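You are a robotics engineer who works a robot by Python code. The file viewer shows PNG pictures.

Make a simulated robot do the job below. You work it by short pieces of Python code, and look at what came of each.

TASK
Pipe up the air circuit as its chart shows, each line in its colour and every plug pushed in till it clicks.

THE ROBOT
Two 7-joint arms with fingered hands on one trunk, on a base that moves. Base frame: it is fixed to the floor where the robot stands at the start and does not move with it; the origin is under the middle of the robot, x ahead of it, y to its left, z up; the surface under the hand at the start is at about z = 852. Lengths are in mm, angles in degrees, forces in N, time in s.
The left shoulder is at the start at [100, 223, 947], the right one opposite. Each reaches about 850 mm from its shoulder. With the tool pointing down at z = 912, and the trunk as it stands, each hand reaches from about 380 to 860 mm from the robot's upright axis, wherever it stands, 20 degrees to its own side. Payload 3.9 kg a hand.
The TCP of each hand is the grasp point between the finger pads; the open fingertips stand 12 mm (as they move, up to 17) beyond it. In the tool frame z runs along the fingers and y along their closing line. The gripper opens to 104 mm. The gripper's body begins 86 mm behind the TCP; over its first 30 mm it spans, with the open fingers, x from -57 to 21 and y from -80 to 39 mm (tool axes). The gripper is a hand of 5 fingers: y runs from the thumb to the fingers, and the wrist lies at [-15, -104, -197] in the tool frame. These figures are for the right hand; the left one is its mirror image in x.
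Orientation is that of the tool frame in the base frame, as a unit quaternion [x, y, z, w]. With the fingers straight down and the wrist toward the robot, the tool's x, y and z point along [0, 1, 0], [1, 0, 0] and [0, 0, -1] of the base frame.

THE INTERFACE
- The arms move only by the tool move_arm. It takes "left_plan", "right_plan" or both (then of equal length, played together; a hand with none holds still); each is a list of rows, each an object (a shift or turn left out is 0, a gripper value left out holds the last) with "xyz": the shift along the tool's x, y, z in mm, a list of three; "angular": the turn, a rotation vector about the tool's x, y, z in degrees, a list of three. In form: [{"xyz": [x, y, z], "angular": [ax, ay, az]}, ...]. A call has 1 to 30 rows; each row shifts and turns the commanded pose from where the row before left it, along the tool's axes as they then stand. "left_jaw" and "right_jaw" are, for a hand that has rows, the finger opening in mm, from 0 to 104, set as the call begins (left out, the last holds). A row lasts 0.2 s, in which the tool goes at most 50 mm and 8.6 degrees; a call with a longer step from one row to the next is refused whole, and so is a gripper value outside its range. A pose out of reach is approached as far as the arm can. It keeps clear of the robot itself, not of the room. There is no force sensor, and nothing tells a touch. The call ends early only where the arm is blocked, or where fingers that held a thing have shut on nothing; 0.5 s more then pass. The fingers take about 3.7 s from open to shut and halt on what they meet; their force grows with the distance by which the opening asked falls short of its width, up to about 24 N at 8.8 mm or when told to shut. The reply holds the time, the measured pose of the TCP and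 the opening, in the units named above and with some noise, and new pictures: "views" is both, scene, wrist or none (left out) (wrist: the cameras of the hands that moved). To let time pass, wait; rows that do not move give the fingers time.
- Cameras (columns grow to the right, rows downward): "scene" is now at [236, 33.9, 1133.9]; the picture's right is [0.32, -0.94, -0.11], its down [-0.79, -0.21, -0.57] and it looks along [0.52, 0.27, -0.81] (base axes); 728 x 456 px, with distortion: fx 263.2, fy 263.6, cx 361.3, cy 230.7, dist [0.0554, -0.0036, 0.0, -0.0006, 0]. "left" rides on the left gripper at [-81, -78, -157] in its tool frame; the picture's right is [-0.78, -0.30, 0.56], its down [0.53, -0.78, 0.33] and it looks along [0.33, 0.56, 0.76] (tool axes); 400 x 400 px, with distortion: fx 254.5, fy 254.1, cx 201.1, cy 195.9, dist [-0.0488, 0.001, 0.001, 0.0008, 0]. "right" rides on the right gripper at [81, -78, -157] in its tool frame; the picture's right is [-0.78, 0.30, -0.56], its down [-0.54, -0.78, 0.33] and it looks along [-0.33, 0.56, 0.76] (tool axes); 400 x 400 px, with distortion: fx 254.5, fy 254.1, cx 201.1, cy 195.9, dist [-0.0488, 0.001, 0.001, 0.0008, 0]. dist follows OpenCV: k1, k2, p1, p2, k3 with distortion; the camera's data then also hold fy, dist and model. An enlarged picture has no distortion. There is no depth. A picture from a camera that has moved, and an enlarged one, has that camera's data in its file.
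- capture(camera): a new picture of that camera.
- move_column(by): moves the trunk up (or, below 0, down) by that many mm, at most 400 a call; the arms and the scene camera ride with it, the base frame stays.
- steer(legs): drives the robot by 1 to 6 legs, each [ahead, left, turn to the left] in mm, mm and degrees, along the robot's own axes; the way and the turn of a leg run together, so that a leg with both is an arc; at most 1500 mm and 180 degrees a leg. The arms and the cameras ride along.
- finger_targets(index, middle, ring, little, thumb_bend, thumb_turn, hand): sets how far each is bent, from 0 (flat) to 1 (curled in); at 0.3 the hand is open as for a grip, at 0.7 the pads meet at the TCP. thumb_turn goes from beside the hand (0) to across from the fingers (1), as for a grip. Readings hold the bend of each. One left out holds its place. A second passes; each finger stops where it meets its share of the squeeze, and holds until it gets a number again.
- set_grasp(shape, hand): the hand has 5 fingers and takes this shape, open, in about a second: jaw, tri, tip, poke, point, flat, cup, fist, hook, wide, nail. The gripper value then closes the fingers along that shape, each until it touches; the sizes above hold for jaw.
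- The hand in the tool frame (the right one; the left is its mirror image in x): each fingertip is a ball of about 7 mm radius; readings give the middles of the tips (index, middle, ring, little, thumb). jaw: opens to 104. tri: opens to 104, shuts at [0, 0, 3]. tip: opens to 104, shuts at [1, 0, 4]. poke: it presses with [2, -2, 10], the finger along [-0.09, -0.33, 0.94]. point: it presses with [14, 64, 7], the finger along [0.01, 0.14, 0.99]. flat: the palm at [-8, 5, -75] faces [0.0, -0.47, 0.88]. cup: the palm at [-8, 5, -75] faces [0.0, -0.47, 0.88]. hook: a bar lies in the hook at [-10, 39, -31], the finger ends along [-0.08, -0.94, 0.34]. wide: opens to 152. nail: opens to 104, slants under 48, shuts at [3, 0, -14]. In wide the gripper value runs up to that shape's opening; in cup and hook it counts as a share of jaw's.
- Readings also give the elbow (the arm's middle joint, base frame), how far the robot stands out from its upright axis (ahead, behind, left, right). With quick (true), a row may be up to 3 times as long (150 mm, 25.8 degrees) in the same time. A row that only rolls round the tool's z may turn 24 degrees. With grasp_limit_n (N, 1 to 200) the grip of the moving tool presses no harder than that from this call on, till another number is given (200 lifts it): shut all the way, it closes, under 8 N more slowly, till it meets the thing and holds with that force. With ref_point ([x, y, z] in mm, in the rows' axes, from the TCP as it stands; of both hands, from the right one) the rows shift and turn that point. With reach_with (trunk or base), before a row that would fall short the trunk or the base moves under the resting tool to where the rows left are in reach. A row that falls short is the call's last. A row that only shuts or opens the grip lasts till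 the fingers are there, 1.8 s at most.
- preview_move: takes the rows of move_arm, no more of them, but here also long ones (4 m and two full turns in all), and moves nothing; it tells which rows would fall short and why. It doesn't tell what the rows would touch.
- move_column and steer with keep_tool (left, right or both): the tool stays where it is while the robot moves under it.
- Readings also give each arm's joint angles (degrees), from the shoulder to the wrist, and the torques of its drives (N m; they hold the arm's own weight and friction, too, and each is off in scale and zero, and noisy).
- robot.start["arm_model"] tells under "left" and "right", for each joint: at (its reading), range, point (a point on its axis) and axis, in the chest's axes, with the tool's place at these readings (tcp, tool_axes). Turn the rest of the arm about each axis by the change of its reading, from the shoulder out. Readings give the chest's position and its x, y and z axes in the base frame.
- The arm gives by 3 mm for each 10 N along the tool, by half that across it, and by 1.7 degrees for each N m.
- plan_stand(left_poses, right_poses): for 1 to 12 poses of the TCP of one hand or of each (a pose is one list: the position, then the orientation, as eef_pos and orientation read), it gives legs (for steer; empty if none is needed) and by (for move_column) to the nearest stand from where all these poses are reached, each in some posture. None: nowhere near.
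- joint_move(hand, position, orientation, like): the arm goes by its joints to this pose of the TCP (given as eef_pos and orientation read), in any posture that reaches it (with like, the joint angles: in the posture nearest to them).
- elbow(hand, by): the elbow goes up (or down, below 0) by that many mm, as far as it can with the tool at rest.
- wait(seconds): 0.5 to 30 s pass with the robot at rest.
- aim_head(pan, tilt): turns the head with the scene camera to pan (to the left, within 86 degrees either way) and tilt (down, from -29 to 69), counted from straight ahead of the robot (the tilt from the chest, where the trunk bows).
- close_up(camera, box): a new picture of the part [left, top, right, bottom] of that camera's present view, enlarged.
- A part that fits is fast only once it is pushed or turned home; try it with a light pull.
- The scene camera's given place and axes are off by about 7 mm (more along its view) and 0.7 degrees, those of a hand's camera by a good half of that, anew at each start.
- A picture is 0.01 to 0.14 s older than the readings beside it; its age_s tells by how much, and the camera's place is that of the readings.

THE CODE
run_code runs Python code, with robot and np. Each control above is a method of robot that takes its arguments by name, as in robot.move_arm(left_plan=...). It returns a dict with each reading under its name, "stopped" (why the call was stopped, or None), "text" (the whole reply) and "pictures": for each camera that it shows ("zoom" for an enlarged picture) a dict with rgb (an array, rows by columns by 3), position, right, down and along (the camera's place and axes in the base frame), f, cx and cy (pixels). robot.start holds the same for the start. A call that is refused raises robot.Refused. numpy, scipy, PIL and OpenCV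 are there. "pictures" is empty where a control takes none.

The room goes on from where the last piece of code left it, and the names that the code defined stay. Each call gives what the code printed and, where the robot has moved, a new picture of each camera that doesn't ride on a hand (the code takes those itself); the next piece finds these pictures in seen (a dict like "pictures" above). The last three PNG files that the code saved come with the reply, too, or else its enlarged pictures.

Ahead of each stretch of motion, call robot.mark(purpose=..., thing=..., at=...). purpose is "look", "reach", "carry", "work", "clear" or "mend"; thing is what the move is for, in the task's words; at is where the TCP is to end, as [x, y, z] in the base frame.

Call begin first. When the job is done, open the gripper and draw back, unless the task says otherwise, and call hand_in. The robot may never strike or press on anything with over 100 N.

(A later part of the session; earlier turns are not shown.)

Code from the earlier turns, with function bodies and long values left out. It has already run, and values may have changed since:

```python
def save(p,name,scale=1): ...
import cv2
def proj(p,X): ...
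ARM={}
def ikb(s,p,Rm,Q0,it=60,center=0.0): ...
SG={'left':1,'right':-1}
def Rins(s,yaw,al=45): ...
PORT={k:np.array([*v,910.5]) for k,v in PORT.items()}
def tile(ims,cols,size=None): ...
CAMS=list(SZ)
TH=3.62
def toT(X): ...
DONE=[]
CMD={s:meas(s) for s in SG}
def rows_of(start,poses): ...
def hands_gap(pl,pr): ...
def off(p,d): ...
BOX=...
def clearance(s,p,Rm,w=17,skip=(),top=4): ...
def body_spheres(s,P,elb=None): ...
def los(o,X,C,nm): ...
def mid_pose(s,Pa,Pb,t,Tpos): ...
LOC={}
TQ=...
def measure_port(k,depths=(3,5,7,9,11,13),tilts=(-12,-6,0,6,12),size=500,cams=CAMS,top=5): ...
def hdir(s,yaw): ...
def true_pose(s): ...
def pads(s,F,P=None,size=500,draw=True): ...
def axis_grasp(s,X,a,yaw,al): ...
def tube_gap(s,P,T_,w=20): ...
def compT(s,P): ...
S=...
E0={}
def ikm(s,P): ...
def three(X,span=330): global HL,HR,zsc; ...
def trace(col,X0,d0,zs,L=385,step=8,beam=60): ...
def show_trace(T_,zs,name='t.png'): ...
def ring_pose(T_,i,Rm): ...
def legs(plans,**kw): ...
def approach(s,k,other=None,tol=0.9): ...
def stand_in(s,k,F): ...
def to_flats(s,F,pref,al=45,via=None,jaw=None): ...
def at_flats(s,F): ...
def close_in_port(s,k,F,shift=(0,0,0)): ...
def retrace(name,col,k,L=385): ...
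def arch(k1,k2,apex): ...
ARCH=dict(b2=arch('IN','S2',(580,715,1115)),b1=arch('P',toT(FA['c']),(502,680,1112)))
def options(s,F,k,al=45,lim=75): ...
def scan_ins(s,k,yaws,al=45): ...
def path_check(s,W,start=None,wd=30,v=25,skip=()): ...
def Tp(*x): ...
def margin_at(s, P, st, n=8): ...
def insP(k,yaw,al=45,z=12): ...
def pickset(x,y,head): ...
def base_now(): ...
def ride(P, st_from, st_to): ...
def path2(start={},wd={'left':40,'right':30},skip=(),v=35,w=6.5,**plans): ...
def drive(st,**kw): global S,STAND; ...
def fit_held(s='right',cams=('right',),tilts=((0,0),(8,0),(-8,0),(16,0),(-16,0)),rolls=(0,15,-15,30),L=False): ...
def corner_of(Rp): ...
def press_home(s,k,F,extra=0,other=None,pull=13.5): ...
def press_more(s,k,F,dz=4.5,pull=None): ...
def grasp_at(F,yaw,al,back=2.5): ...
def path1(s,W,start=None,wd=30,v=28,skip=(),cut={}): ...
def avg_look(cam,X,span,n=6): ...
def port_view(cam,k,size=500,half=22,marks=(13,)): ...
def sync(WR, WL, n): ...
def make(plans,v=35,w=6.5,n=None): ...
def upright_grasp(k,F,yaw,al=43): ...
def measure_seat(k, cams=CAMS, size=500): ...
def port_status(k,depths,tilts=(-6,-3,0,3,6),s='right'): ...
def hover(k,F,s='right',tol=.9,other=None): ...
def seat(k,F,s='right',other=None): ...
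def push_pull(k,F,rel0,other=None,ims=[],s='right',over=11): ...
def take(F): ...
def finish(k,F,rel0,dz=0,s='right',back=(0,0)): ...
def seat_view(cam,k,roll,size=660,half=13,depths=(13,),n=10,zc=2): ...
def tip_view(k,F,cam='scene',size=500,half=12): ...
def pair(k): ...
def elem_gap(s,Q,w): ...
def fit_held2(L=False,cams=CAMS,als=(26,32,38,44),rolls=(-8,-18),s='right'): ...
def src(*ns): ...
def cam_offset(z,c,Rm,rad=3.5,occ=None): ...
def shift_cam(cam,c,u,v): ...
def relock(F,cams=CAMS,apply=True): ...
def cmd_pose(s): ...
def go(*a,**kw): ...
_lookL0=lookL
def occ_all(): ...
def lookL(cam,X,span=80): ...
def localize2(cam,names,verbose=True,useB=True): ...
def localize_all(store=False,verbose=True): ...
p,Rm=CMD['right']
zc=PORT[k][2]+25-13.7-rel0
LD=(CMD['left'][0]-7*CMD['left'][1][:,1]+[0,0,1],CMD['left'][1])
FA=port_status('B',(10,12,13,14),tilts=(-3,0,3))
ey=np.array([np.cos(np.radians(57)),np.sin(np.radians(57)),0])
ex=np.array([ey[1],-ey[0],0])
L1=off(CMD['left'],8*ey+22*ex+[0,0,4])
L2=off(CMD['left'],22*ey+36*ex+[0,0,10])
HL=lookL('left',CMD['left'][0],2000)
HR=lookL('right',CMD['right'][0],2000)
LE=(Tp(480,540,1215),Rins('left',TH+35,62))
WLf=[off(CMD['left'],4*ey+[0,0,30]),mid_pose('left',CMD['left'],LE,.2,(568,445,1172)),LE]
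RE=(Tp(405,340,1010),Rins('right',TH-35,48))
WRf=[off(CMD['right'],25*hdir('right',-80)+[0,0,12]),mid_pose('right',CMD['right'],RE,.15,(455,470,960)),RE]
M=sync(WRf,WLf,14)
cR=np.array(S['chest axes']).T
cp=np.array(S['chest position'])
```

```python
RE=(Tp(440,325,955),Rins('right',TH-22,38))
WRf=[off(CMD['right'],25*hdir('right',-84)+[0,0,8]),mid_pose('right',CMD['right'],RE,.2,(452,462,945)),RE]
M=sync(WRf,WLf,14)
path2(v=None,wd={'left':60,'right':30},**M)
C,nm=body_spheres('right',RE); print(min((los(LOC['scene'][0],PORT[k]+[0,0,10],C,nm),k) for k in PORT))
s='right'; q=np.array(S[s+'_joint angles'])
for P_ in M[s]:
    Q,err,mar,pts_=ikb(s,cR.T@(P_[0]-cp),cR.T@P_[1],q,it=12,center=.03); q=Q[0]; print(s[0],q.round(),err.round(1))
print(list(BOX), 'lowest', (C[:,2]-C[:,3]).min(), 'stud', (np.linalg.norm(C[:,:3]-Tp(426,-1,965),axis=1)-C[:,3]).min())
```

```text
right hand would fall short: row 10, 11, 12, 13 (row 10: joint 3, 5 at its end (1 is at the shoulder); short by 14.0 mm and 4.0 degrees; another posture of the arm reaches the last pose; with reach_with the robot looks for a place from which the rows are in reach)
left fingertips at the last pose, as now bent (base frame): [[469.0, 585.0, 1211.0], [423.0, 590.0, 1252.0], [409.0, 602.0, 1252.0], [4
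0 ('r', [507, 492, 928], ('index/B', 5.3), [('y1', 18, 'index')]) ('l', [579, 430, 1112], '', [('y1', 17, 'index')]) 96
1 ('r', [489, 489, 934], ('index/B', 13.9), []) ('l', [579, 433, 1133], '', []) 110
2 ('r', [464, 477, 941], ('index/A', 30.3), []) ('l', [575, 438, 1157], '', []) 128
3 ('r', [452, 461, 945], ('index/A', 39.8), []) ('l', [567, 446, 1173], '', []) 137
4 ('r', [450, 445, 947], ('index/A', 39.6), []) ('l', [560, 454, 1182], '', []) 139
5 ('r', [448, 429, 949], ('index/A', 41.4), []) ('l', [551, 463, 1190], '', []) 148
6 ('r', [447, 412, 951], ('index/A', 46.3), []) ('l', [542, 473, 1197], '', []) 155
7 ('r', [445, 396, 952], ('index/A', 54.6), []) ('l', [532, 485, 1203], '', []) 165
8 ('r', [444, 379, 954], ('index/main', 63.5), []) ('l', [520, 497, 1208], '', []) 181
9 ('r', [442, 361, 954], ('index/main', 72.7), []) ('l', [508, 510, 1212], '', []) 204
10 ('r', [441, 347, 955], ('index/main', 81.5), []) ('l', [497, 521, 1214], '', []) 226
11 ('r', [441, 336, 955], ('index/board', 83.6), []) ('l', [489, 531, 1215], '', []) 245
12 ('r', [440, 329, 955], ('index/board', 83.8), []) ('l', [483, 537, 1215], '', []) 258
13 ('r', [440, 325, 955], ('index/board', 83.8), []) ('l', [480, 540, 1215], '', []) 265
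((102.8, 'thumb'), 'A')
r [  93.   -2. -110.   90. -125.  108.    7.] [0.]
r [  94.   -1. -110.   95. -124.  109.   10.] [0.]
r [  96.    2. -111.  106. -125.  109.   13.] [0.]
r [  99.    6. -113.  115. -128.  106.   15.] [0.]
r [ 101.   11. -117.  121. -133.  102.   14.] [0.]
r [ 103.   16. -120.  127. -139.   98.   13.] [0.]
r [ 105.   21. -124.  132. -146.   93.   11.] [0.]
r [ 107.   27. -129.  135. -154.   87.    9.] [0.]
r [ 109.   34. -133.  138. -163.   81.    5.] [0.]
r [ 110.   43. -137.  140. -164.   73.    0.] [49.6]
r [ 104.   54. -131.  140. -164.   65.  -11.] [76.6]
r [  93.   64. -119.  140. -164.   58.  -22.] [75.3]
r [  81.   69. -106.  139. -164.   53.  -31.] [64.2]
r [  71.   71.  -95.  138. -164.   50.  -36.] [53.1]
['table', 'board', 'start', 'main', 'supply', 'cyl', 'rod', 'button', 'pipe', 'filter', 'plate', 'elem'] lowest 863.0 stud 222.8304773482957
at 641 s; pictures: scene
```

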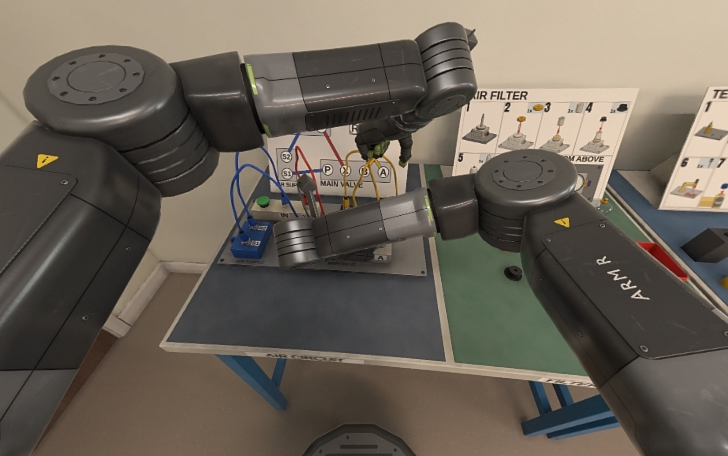

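```python
lo,hi=ARM['right']['rng'].T
for pos in ((450,350,960),(465,330,965),(440,370,955)):
  for yw in (-15,-30):
    for al in (56,66):
        RE=(Tp(*pos),Rins('right',TH+yw,al)); WRf=[off(CMD['right'],25*hdir('right',-84)+[0,0,8]),mid_pose('right',CMD['right'],RE,.2,(452,462,945)),RE]; M=sync(WRf,WLf,14); q=np.array(S['right_joint angles']); m=99; em=0
        for P_ in M['right']:
            Q,err,mar,pts_=ikb('right',cR.T@(P_[0]-cp),cR.T@P_[1],q,it=12,center=.03); q=Q[0]; em=max(em,err[0])
        C,nm=body_spheres('right',RE,elb=cR@pts_[0,3]+cp)
        print(pos,yw,al,q.round(),round(em),min((los(LOC['scene'][0],PORT[k]+[0,0,10],C,nm),k) for k in PORT),robot.preview_move(right_plan=rows_of(CMD['right'],M['right']))['text'][:22])
```

```text
(450, 350, 960) -15 56 [ 115.   52. -131.  134. -152.   52.  -39.] 0 ((52.1, 'cam'), 'F') every row is in reach

(450, 350, 960) -15 66 [ 117.   46. -128.  132. -139.   59.  -48.] 0 ((19.8, 'cam'), 'F') every row is in reach

(450, 350, 960) -30 56 [ 114.   44. -129.  136. -149.   70.  -23.] 0 ((29.2, 'cam'), 'F') every row is in reach

(450, 350, 960) -30 66 [ 114.   39. -124.  133. -136.   74.  -32.] 0 ((0.1, 'cam'), 'F') every row is in reach

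(465, 330, 965) -15 56 [ 117.   55. -132.  132. -149.   48.  -44.] 0 ((71.0, 'cam'), 'F') every row is in reach

(465, 330, 965) -15 66 [ 118.   50. -129.  130. -137.   56.  -53.] 0 ((40.0, 'cam'), 'F') every row is in reach

(465, 330, 965) -30 56 [ 115.   48. -130.  134. -149.   66.  -28.] 0 ((48.3, 'cam'), 'F') every row is in reach

(465, 330, 965) -30 66 [ 115.   44. -125.  131. -135.   71.  -37.] 0 ((22.8, 'cam'), 'F') every row is in reach

(440, 370, 955) -15 56 [ 114.   47. -131.  135. -154.   56.  -34.] 0 ((35.3, 'cam'), 'F') every row is in reach

(440, 370, 955) -15 66 [ 115.   42. -127.  133. -140.   62.  -43.] 0 ((3.6, 'cam'), 'F') every row is in reach

(440, 370, 955) -30 56 [ 112.   39. -128.  137. -149.   73.  -18.] 0 ((13.6, 'cam'), 'F') every row is in reach

(440, 370, 955) -30 66 [ 113.   35. -124.  133. -135.   77.  -28.] 0 ((-15.8, 'cam'), 'F') every row is in reach
at 641 s; pictures: scene
```

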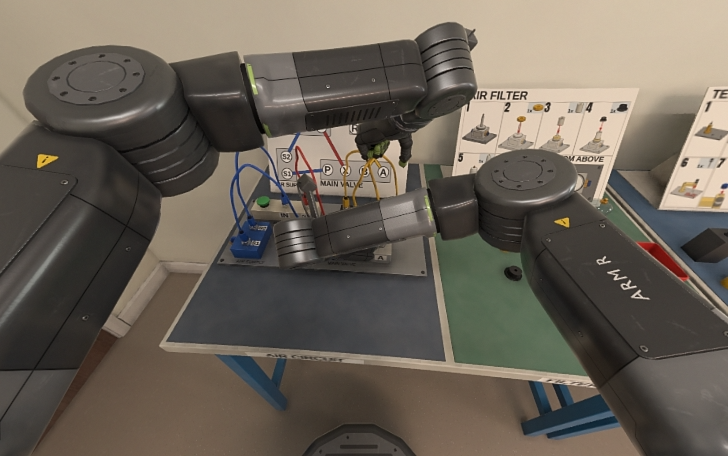

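```python
RE=(Tp(458,315,972),Rins('right',TH-22,59)); WRf=[off(CMD['right'],25*hdir('right',-82)+[0,0,8]),mid_pose('right',CMD['right'],RE,.2,(450,462,947)),RE]; M=sync(WRf,WLf,16)
t=robot.preview_move(**{s+'_plan':rows_of(CMD[s],M[s]) for s in M})['text']; print(t[:200],min(clearance('right',*Q,30,['B'],top=1)[0][1] for Q in M['right']))
if t.startswith('every row'):
    robot.mark(purpose='clear',thing='piped air circuit',at=RE[0].round().tolist())
    ok=go(v=None,**M,opts=dict(left_jaw=70),settle=1.2)
    NOSCENE=False
    localize_all(); three(Tp(560,560,980),420)
```

```text
every row is in reach
left fingertips at the last pose, as now bent (base frame): [[469.0, 585.0, 1211.0], [423.0, 590.0, 1252.0], [409.0, 602.0, 1252.0], [400.0, 611.0, 1253.0], [422.0, 549.0, 1212.0 7.2
right at [438.1 342.3 973.9] err [ 0.9 -1.   1.9] (reply [ 0.5 -0.1 -0.1] ) rot [ 0.2 -0.3  0.2] w 29.0 q [ 114   58 -124  135 -144   60  -47] elb [ 241  -13 1233]
left at [ 445.   567.3 1213.6] err [ 0.  -2.  -1.4] (reply [-0.3 -1.2 -0.3] ) rot [0.3 0.2 0.3] w 73.2 q [117  32 -80 109  74 -94 116] elb [ 200  859 1298]
  scene {'X0.67': (0.38, 0.06), 'P0.73': (0.25, 0.11), 'A0.67': (0.2, 0.09), 'R0.73': (0.59, 0.13)} [-0.1   0.09 -0.1   0.01  0.04  0.06]
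  left {'A0.63': (0.15, 0.08), 'R0.72': (0.61, 0.08)} [-0.04 -0.06 -0.18  0.06  0.05  0.1 ]
  right {'A0.72': (0.65, 0.02)} [ 0.22  0.17  0.09 -0.03  0.05 -0.02]
at 645 s; pictures: scene, z1.png, h.png
```

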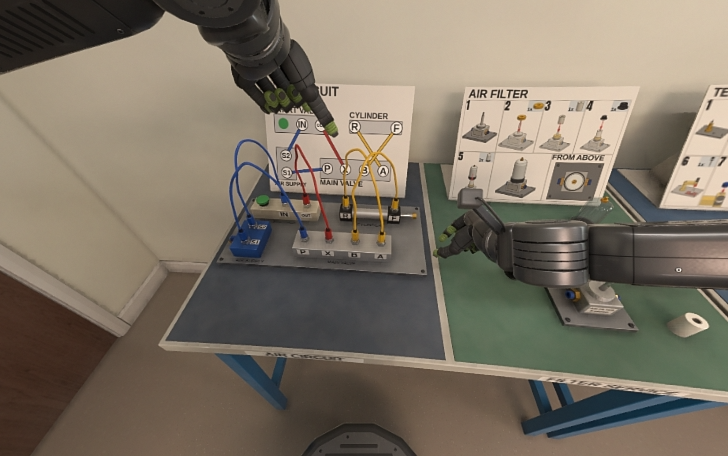

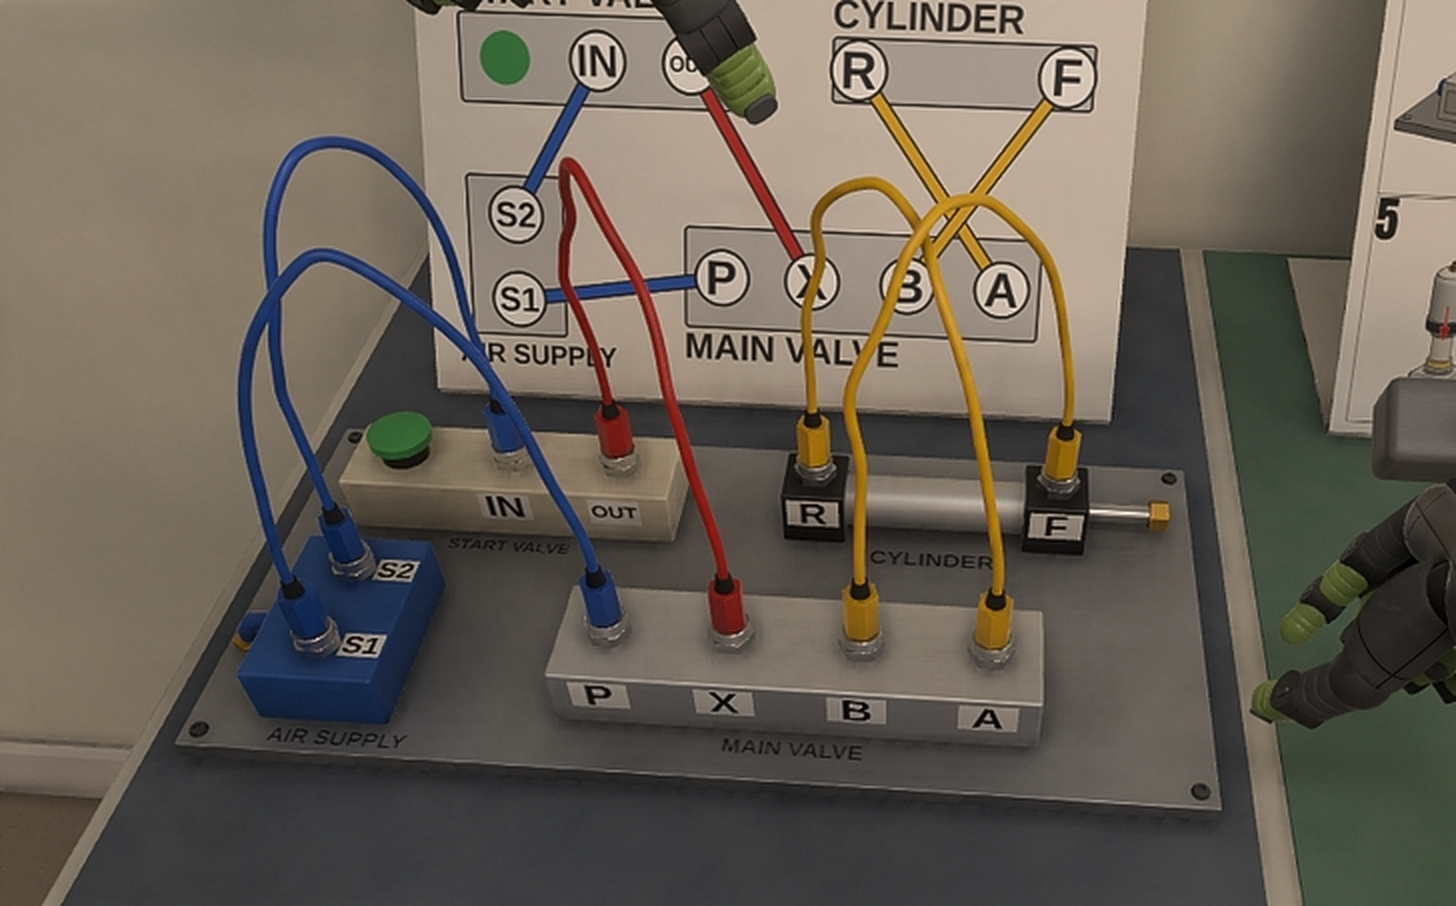

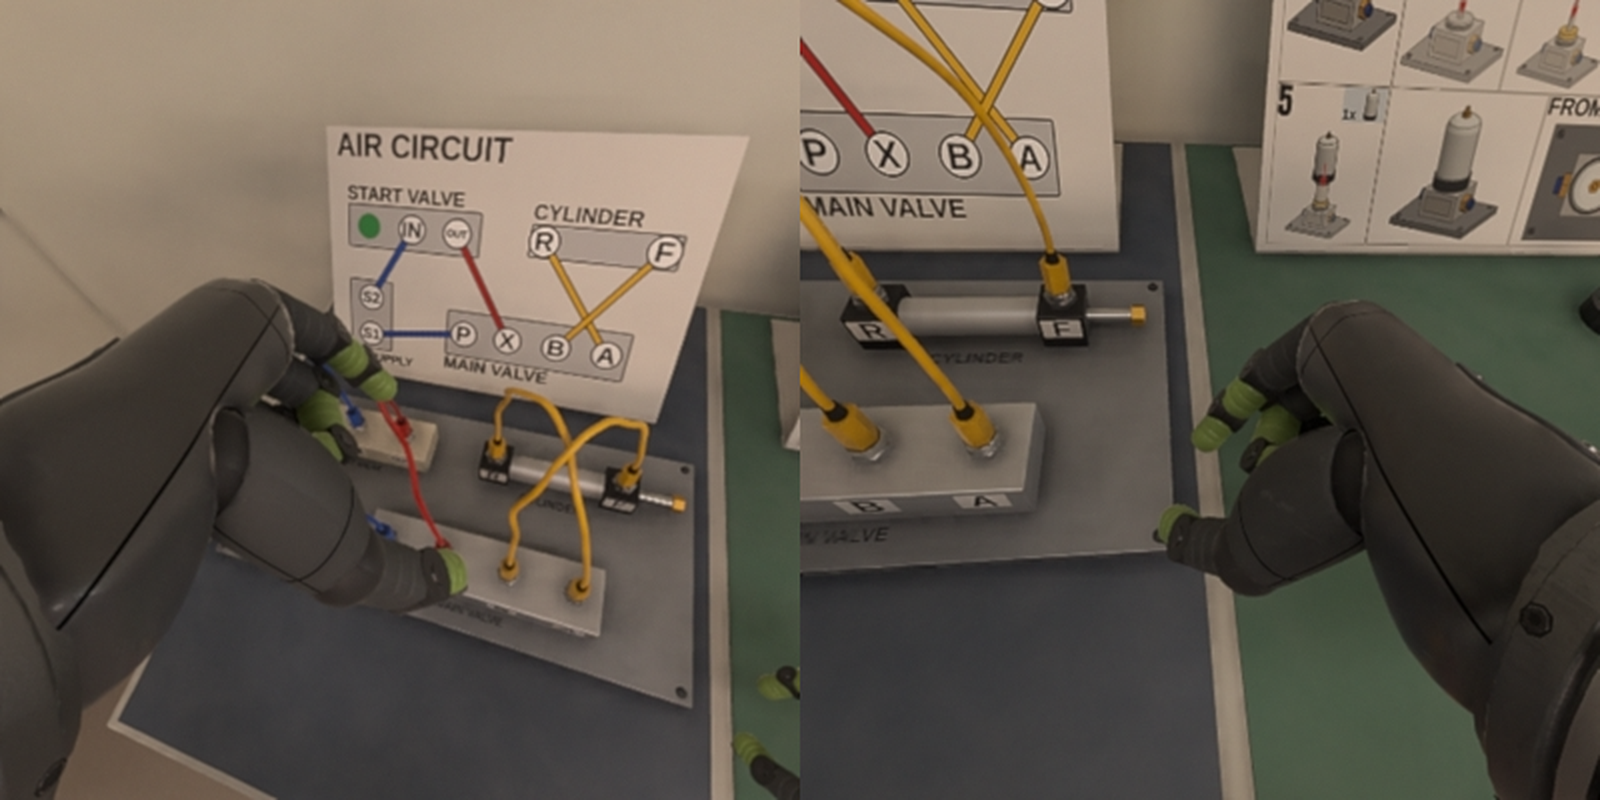

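```python
localize_all()
ks=['S1','S2','IN','OUT','P','X','B','A','R','F']
save(tile([port_view('scene',k) for k in ks[:6]],3),'t.png'); save(tile([port_view('scene',k) for k in ks[6:]]+[port_view('right',k) for k in ('B','F')],3),'u.png')
for k in ks: x=measure_seat(k,cams=CAMS if k in 'BAF' else ('scene',))
```

```text
scene {'X0.67': (0.35, 0.11), 'P0.73': (0.25, 0.09), 'A0.67': (0.2, 0.04), 'R0.72': (0.35, 0.03)} [ 0.04 -0.04  0.05 -0.    0.02  0.04]
  left {'A0.64': (0.15, 0.06), 'R0.70': (0.49, 0.06)} [-0.   -0.03 -0.    0.05  0.04  0.08]
  right {'A0.73': (0.65, 0.02)} [ 0.22  0.17  0.09 -0.03  0.05 -0.02]
S1 depth 12.45 tilt 2.0 0.5 score 0.63 [np.float64(13.7), np.float64(12.8), np.float64(12.4)] 1
S2 depth 13.70 tilt 0.0 0.0 score 0.81 [np.float64(13.7), np.float64(14.7), np.float64(14.7)] 1
IN depth 14.25 tilt -2.0 -1.0 score 0.61 [np.float64(14.2), np.float64(14.2), np.float64(13.9)] 1
OUT depth 13.30 tilt 0.0 -1.0 score 0.78 [np.float64(13.3), np.float64(13.0), np.float64(13.8)] 1
P depth 14.90 tilt -2.0 -2.5 score 0.76 [np.float64(14.9), np.float64(15.0), np.float64(14.4)] 1
X depth 14.55 tilt 0.0 -1.0 score 0.72 [np.float64(14.4), np.float64(14.6), np.float64(13.6)] 1
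B depth 12.40 tilt -1.0 -0.5 score 0.82 [np.float64(12.5), np.float64(12.4), np.float64(12.2)] 3
A depth 13.50 tilt 1.0 0.0 score 0.81 [np.float64(13.5), np.float64(14.9), np.float64(13.4)] 3
R depth 13.70 tilt -1.5 -1.0 score 0.85 [np.float64(12.8), np.float64(12.4), np.float64(13.7)] 1
F depth 13.35 tilt -0.5 0.5 score 0.86 [np.float64(13.0), np.float64(14.0), np.float64(13.4)] 3
at 645 s; pictures: t.png, u.png
```

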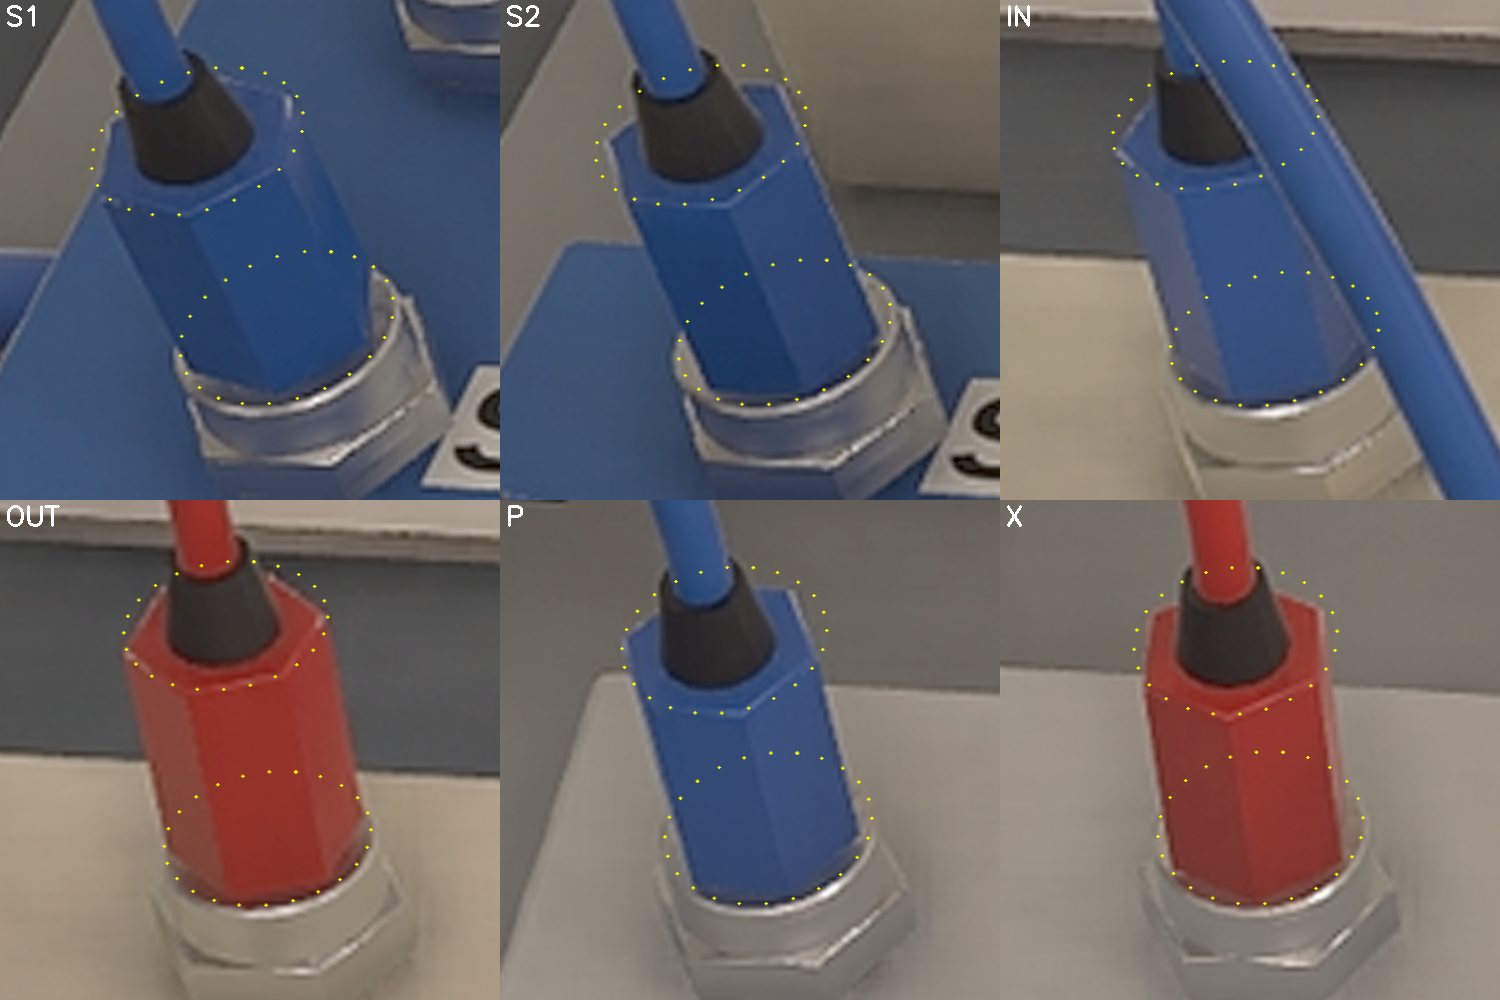

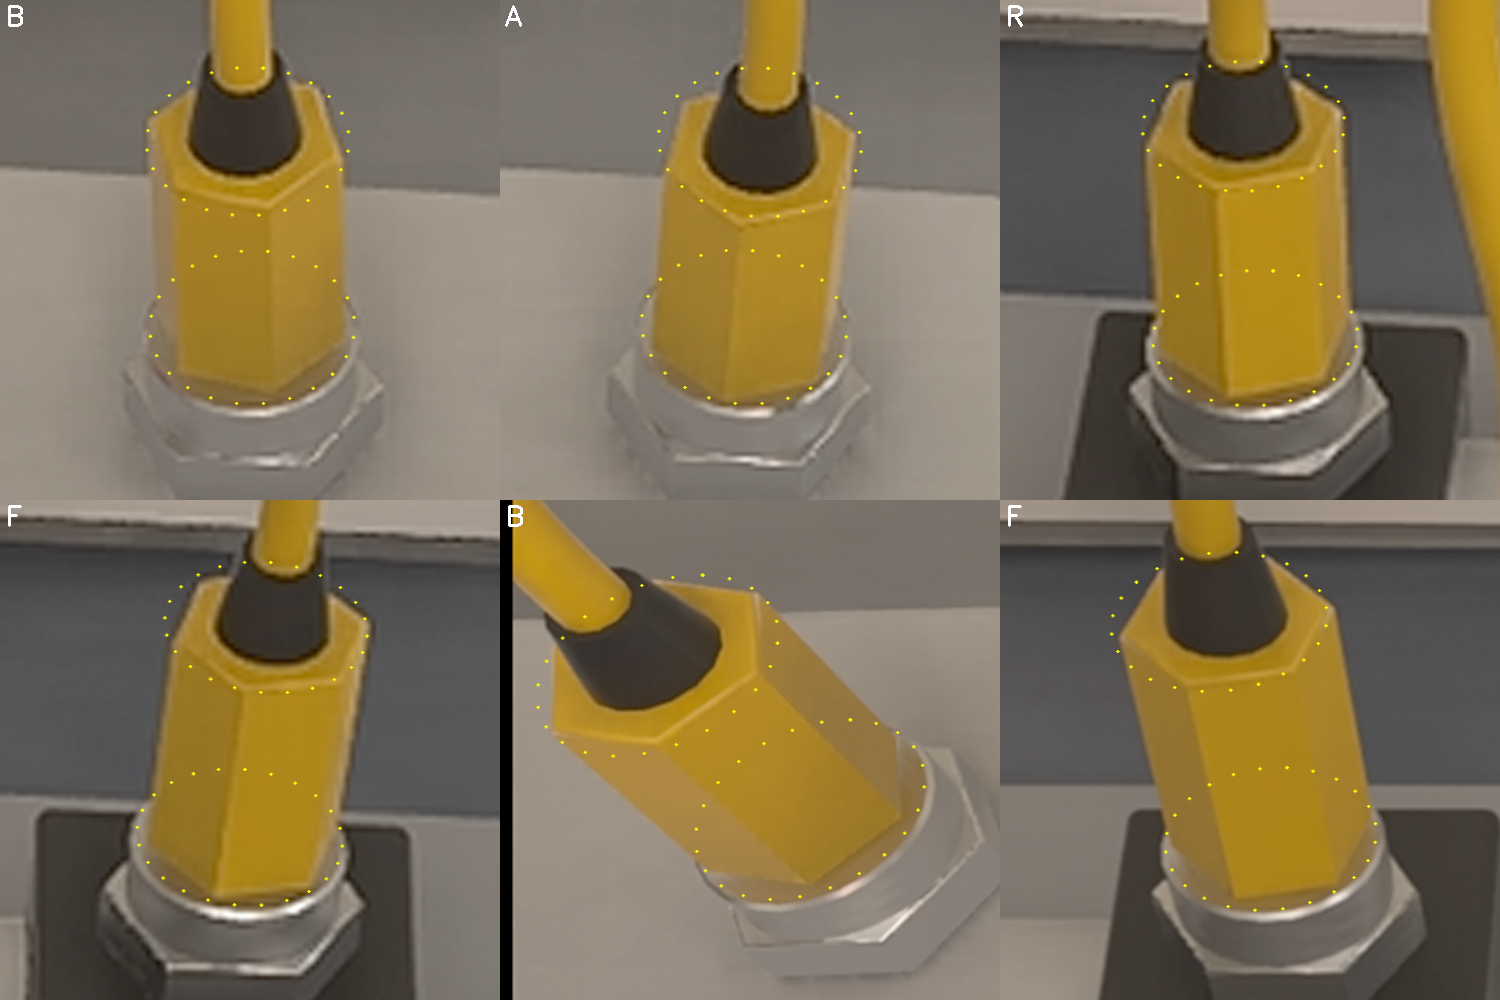

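```python
def foot(cam,k,size=520,half=12,n=12):
    z=avg_look(cam,PORT[k]+[0,0,8],40,n); ppm=z['f']/((PORT[k]-z['position'])@z['along']); cc=proj(z,PORT[k]+[0,0,0])[0]; up=proj(z,PORT[k]+[0,0,10])[0]-cc; an=np.degrees(np.arctan2(up[0],-up[1])); sc_=size/(2*half*ppm)
    M=cv2.getRotationMatrix2D(tuple(map(float,cc)),an,sc_); M[:,2]+=np.array([size/2,size/2])-cc
    im=cv2.warpAffine(z['rgb'],M,(size,size),flags=cv2.INTER_CUBIC).astype(float); im=np.clip((im-8)*1.8,0,255).astype(np.uint8); t=np.linspace(0,2*np.pi,37)
    for q in proj(z,PORT[k]+np.c_[8.66*np.cos(t),8.66*np.sin(t),0*t]): cv2.circle(im,tuple(np.round((M@np.r_[q,1])*8).astype(int).tolist()),9,(255,0,255),-1,cv2.LINE_AA,3)
    cv2.putText(im,k,(5,25),0,0.9,(255,255,255),2); return im
save(tile([foot('scene',k) for k in ('S1','S2','P','X','B','A')],3),'t.png'); save(tile([foot('scene',k) for k in ('OUT','R','F')]+[foot('right',k) for k in ('B','A','F')],3),'u.png')
```

```text
at 645 s; pictures: t.png, u.png
```

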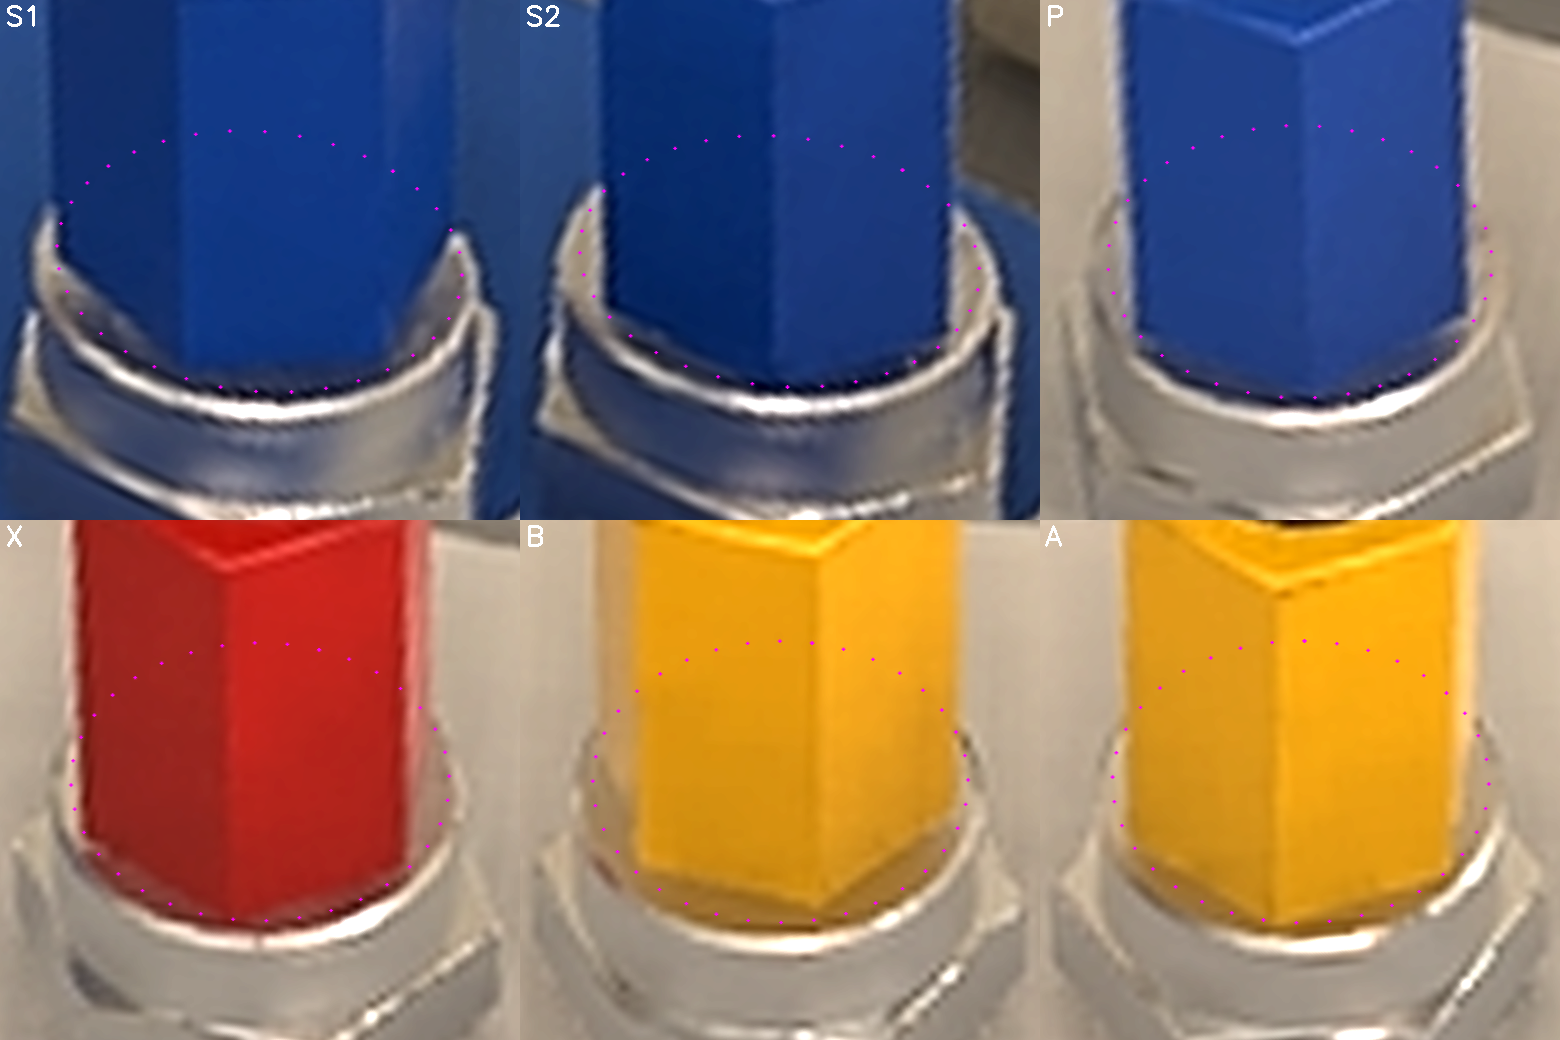

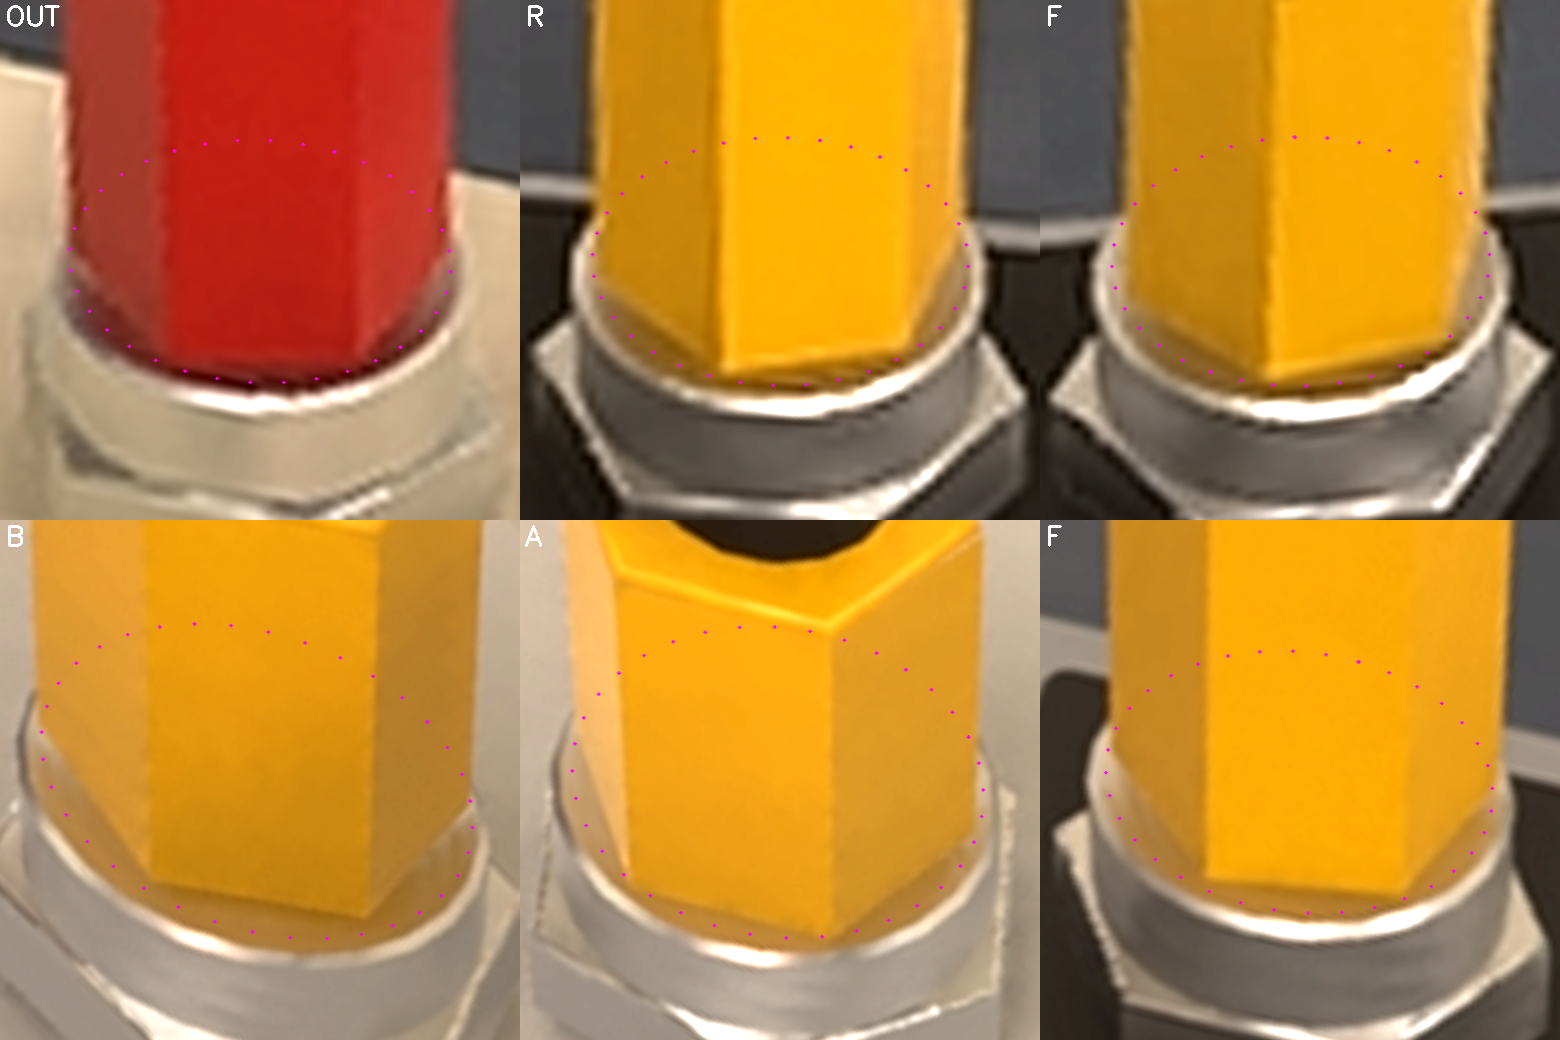

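```python
Z={k:[] for k in ('B','A','F','R')}
for i in range(2):
    localize_all(verbose=False)
    for k in Z:
        F=measure_port(k,depths=(12,13,14),tilts=(-2,0,2),cams=CAMS if k!='R' else ('scene','left')); Z[k].append((F['c']-PORT[k]).round(2))
        if k=='B': FBn=F
for k in Z: print(k,Z[k])
```

```text
B tip-port [  0.57   0.46 -13.18] tilt [0.1 0.2] corner heading(T) 19.2 n [68, 67, 68] [0.84, 0.79, 0.8]
A tip-port [  0.23   0.08 -14.48] tilt [0.5 0.2] corner heading(T) 50.2 n [67, 67, 68] [0.85, 0.81, 0.77]
F tip-port [  0.82   0.11 -13.16] tilt [1.3 1.1] corner heading(T) 43.4 n [67, 67, 68] [0.91, 0.93, 0.83]
R tip-port [ -2.08  -0.72 -13.77] tilt [-4.7 -1.6] corner heading(T) 50.4 n [68, 67] [0.94, 0.89]
B tip-port [  0.23   0.16 -13.21] tilt [-0.9 -0.6] corner heading(T) 19.4 n [68, 68, 68] [0.87, 0.81, 0.77]
A tip-port [  0.29   0.11 -14.43] tilt [0.6 0.2] corner heading(T) 50.1 n [67, 67, 68] [0.85, 0.82, 0.76]
F tip-port [  0.75   0.11 -13.03] tilt [1.1 1.1] corner heading(T) 43.3 n [67, 67, 68] [0.9, 0.92, 0.83]
R tip-port [ -2.5   -0.81 -13.59] tilt [-5.1 -1.7] corner heading(T) 50.2 n [68, 67] [0.95, 0.88]
B [array([ 0.53,  0.38, 11.82]), array([ 0.64,  0.41, 11.79])]
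A [array([ 0.02,  0.  , 10.52]), array([ 0.02,  0.02, 10.57])]
F [array([ 0.28, -0.35, 11.83]), array([ 0.25, -0.36, 11.96])]
R [array([-0.02, -0.01, 11.14]), array([-0.26, -0.08, 11.3 ])]
at 645 s; pictures: 7535_zoom.png, 7537_zoom.png, 7539_zoom.png
```

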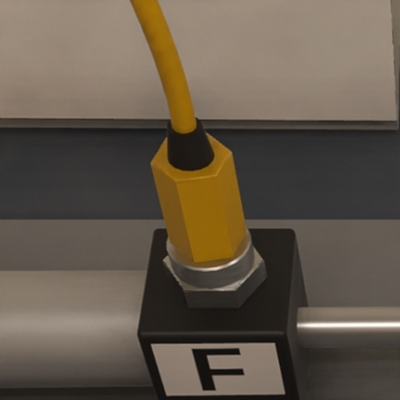

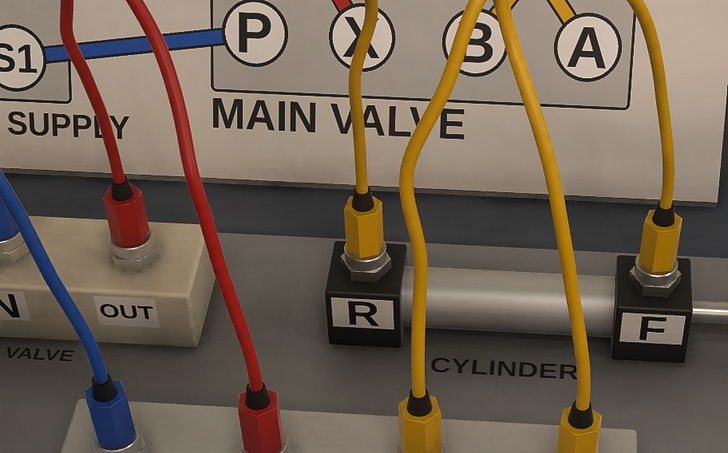

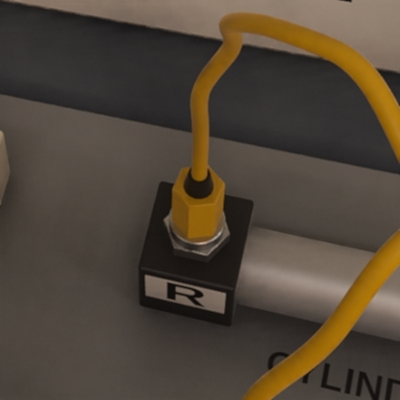

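```python
REF={k:foot('scene',k) for k in ('B','F')}
G=axis_grasp('right',PORT['B']+[0.2,0.2,11.8+3.5],np.array([0,0,-1.]),-76,52); G=(G[0]-[0.8,-1.2,0.5],G[1])
W=[mid_pose('right',G,CMD['right'],.2,(450,462,947)),off(G,25*hdir('right',-82)+[0,0,8]),G]
M=make(dict(right=W),v=24,w=5.5); t=robot.preview_move(right_plan=rows_of(CMD['right'],M['right']))['text']; print(t[:30],len(M['right']),[clearance('right',*Q,29,['B'],top=1)[0] for Q in M['right'][-5:]])
if t.startswith('every row'):
    robot.mark(purpose='mend',thing='press the yellow plug in B fully home',at=G[0].round().tolist())
    ok=go(v=None,**M,settle=0.8)
    NOSCENE=True; localize_all(); FA=measure_port('B',depths=(12,13,14),tilts=(-2,0,2)); pads('right',FA); print(FA['va'],(FA['c']-PORT['B']).round(2)); REF['Br']=foot('right','B'); REF['Bl']=foot('left','B')
    save(tile(FA['ims'],3),'t.png'); save(tile([REF['Br'],REF['Bl']],2),'u.png')
```

```text
every row is in reach
right fi 13 [('index/A', 41.1), ('index/A', 27.5), ('index/A', 15.0), ('index/A', 8.6), ('index/A', 6.9)]
right at [483.8 524.  929. ] err [-0.3 -0.8  2.2] (reply [ 1.9  0.3 -0.2] ) rot [ 0.  -0.2 -0.1] w 29.0 q [  95   -2 -112   90 -124  104    7] elb [ 348  302 1183]
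  left {'A0.67': (1.59, 0.11), 'R0.70': (0.99, 0.09)} [-0.33  0.24 -0.12 -0.02 -0.03  0.21]
  right {'X0.74': (1.48, 0.22), 'R0.61': (0.28, 0.16)} [-1.2  -0.2   1.51 -0.01  0.01  0.02]
B tip-port [ -1.8    0.32 -13.76] tilt [-3.7  0.1] corner heading(T) 17.7 n [68, 65] [0.81, 0.82]
    index y 21.0 toward-hand -0.2 toward-tip -6.1 | angle from corner (+ toward hand) -26 49 0.23
    thumb y -21.7 toward-hand 0.1 toward-tip -5.7 | angle from corner (+ toward hand) 26 61 0.21
26.00029655423127 [-0.21  0.29 11.19]
at 648 s; pictures: scene, t.png, u.png
```

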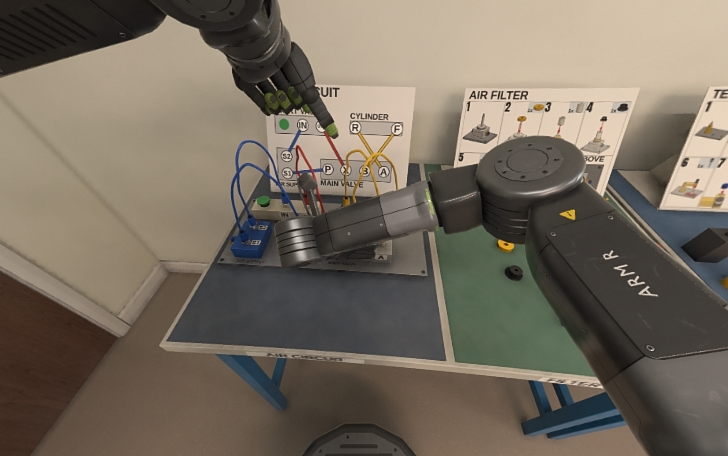

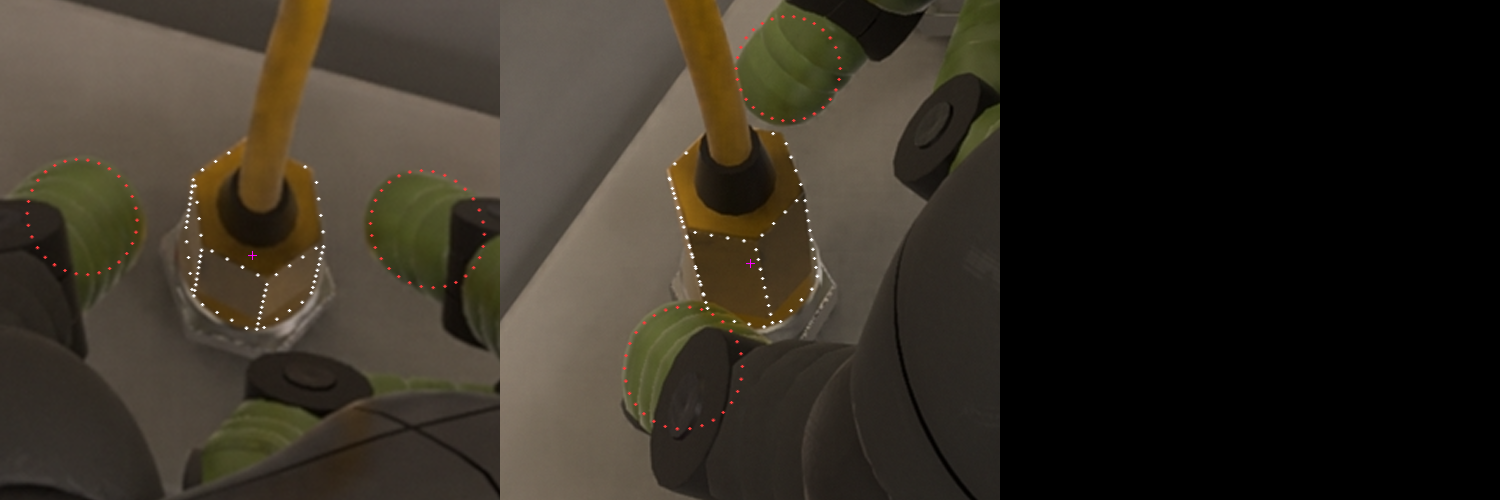

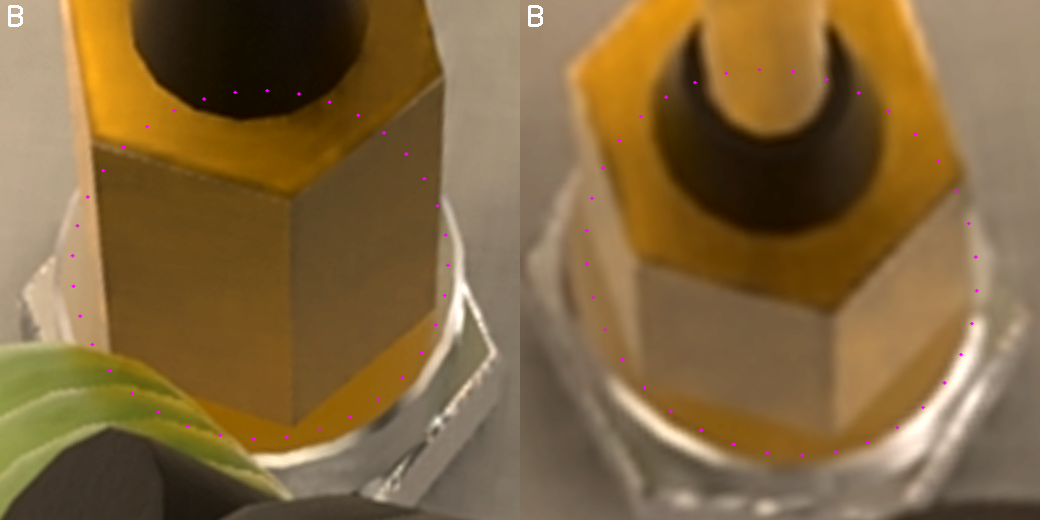

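```python
s='right'; c_before=FA['c'].copy()
go(right=[off(CMD[s],(0,0,-1.5))],n=1,hold=2,opts=dict(right_jaw=0,grasp_limit_n=24),settle=0.1,quiet=True)
TQ[s]=np.array(S[s+'_joint torques']); N0=CMD[s]; print(S['right_gripper_width']); localize_all(verbose=False); E0[s]=true_pose(s)[0]-CMD[s][0]
i0=[foot('right','B'),foot('left','B')]
if 6<S['right_gripper_width']<12:
    go(right=[off(N0,(-2.0,0.3,-13))],n=5,settle=0.3,quiet=True)
    FA=port_status('B',(12,13,14),tilts=(-3,0,3)); print((FA['c']-PORT['B']).round(2)); x=measure_seat('B')
    save(tile(FA['ims'],3),'t.png'); save(tile([REF['Br'],i0[0],foot('right','B'),REF['Bl'],i0[1],foot('left','B')],3),'u.png')
```

```text
14.0
at 649 s; pictures: scene, 7751_zoom.png, 7753_zoom.png, 7755_zoom.png
```

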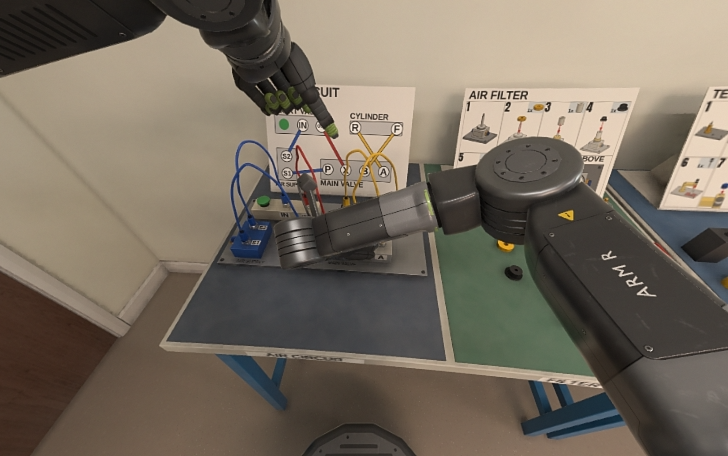

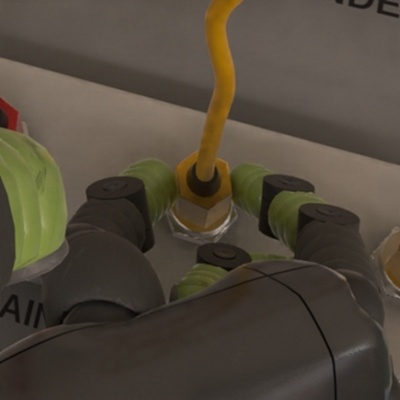

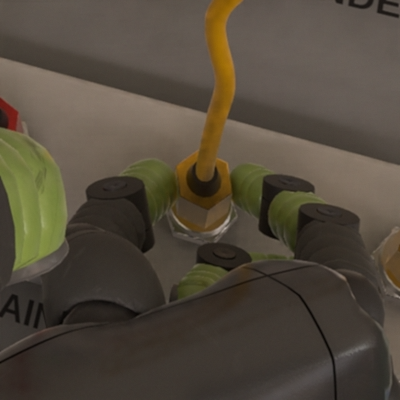

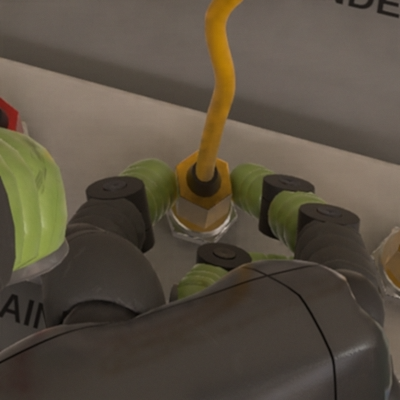

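```python
go(right=[off(N0,(-2.0,0.3,-13))],n=6,opts=dict(right_jaw=0,grasp_limit_n=24),settle=0.3,quiet=True); print(S['right_gripper_width'])
FA=port_status('B',(12,13,14),tilts=(-3,0,3)); print((FA['c']-PORT['B']).round(2)); x=measure_seat('B')
save(tile(FA['ims'],3),'t.png'); save(tile([REF['Br'],i0[0],foot('right','B'),REF['Bl'],i0[1],foot('left','B')],3),'u.png')
```

```text
12.3
B tip-port [ -1.82  -0.02 -13.9 ] tilt [-3.   0.6] corner heading(T) 16.2 n [49, 33] [0.78, 0.84]
    index y 11.2 toward-hand 0.1 toward-tip -3.4 | angle from corner (+ toward hand) -27 11 0.21
    thumb y -12.7 toward-hand -0.7 toward-tip -2.9 | angle from corner (+ toward hand) 24 36 0.17
    force [  0.8   0.6 -16.2] give [ 0.3 -0.4 10. ] plug z - cmd z 7.3 centre [-0.51 -0.29]
[-0.51 -0.29 11.07]
B depth 13.50 tilt 0.0 0.5 score 0.76 [np.float64(12.8), np.float64(13.4), np.float64(13.5)] 2
at 651 s; pictures: scene, t.png, u.png
```

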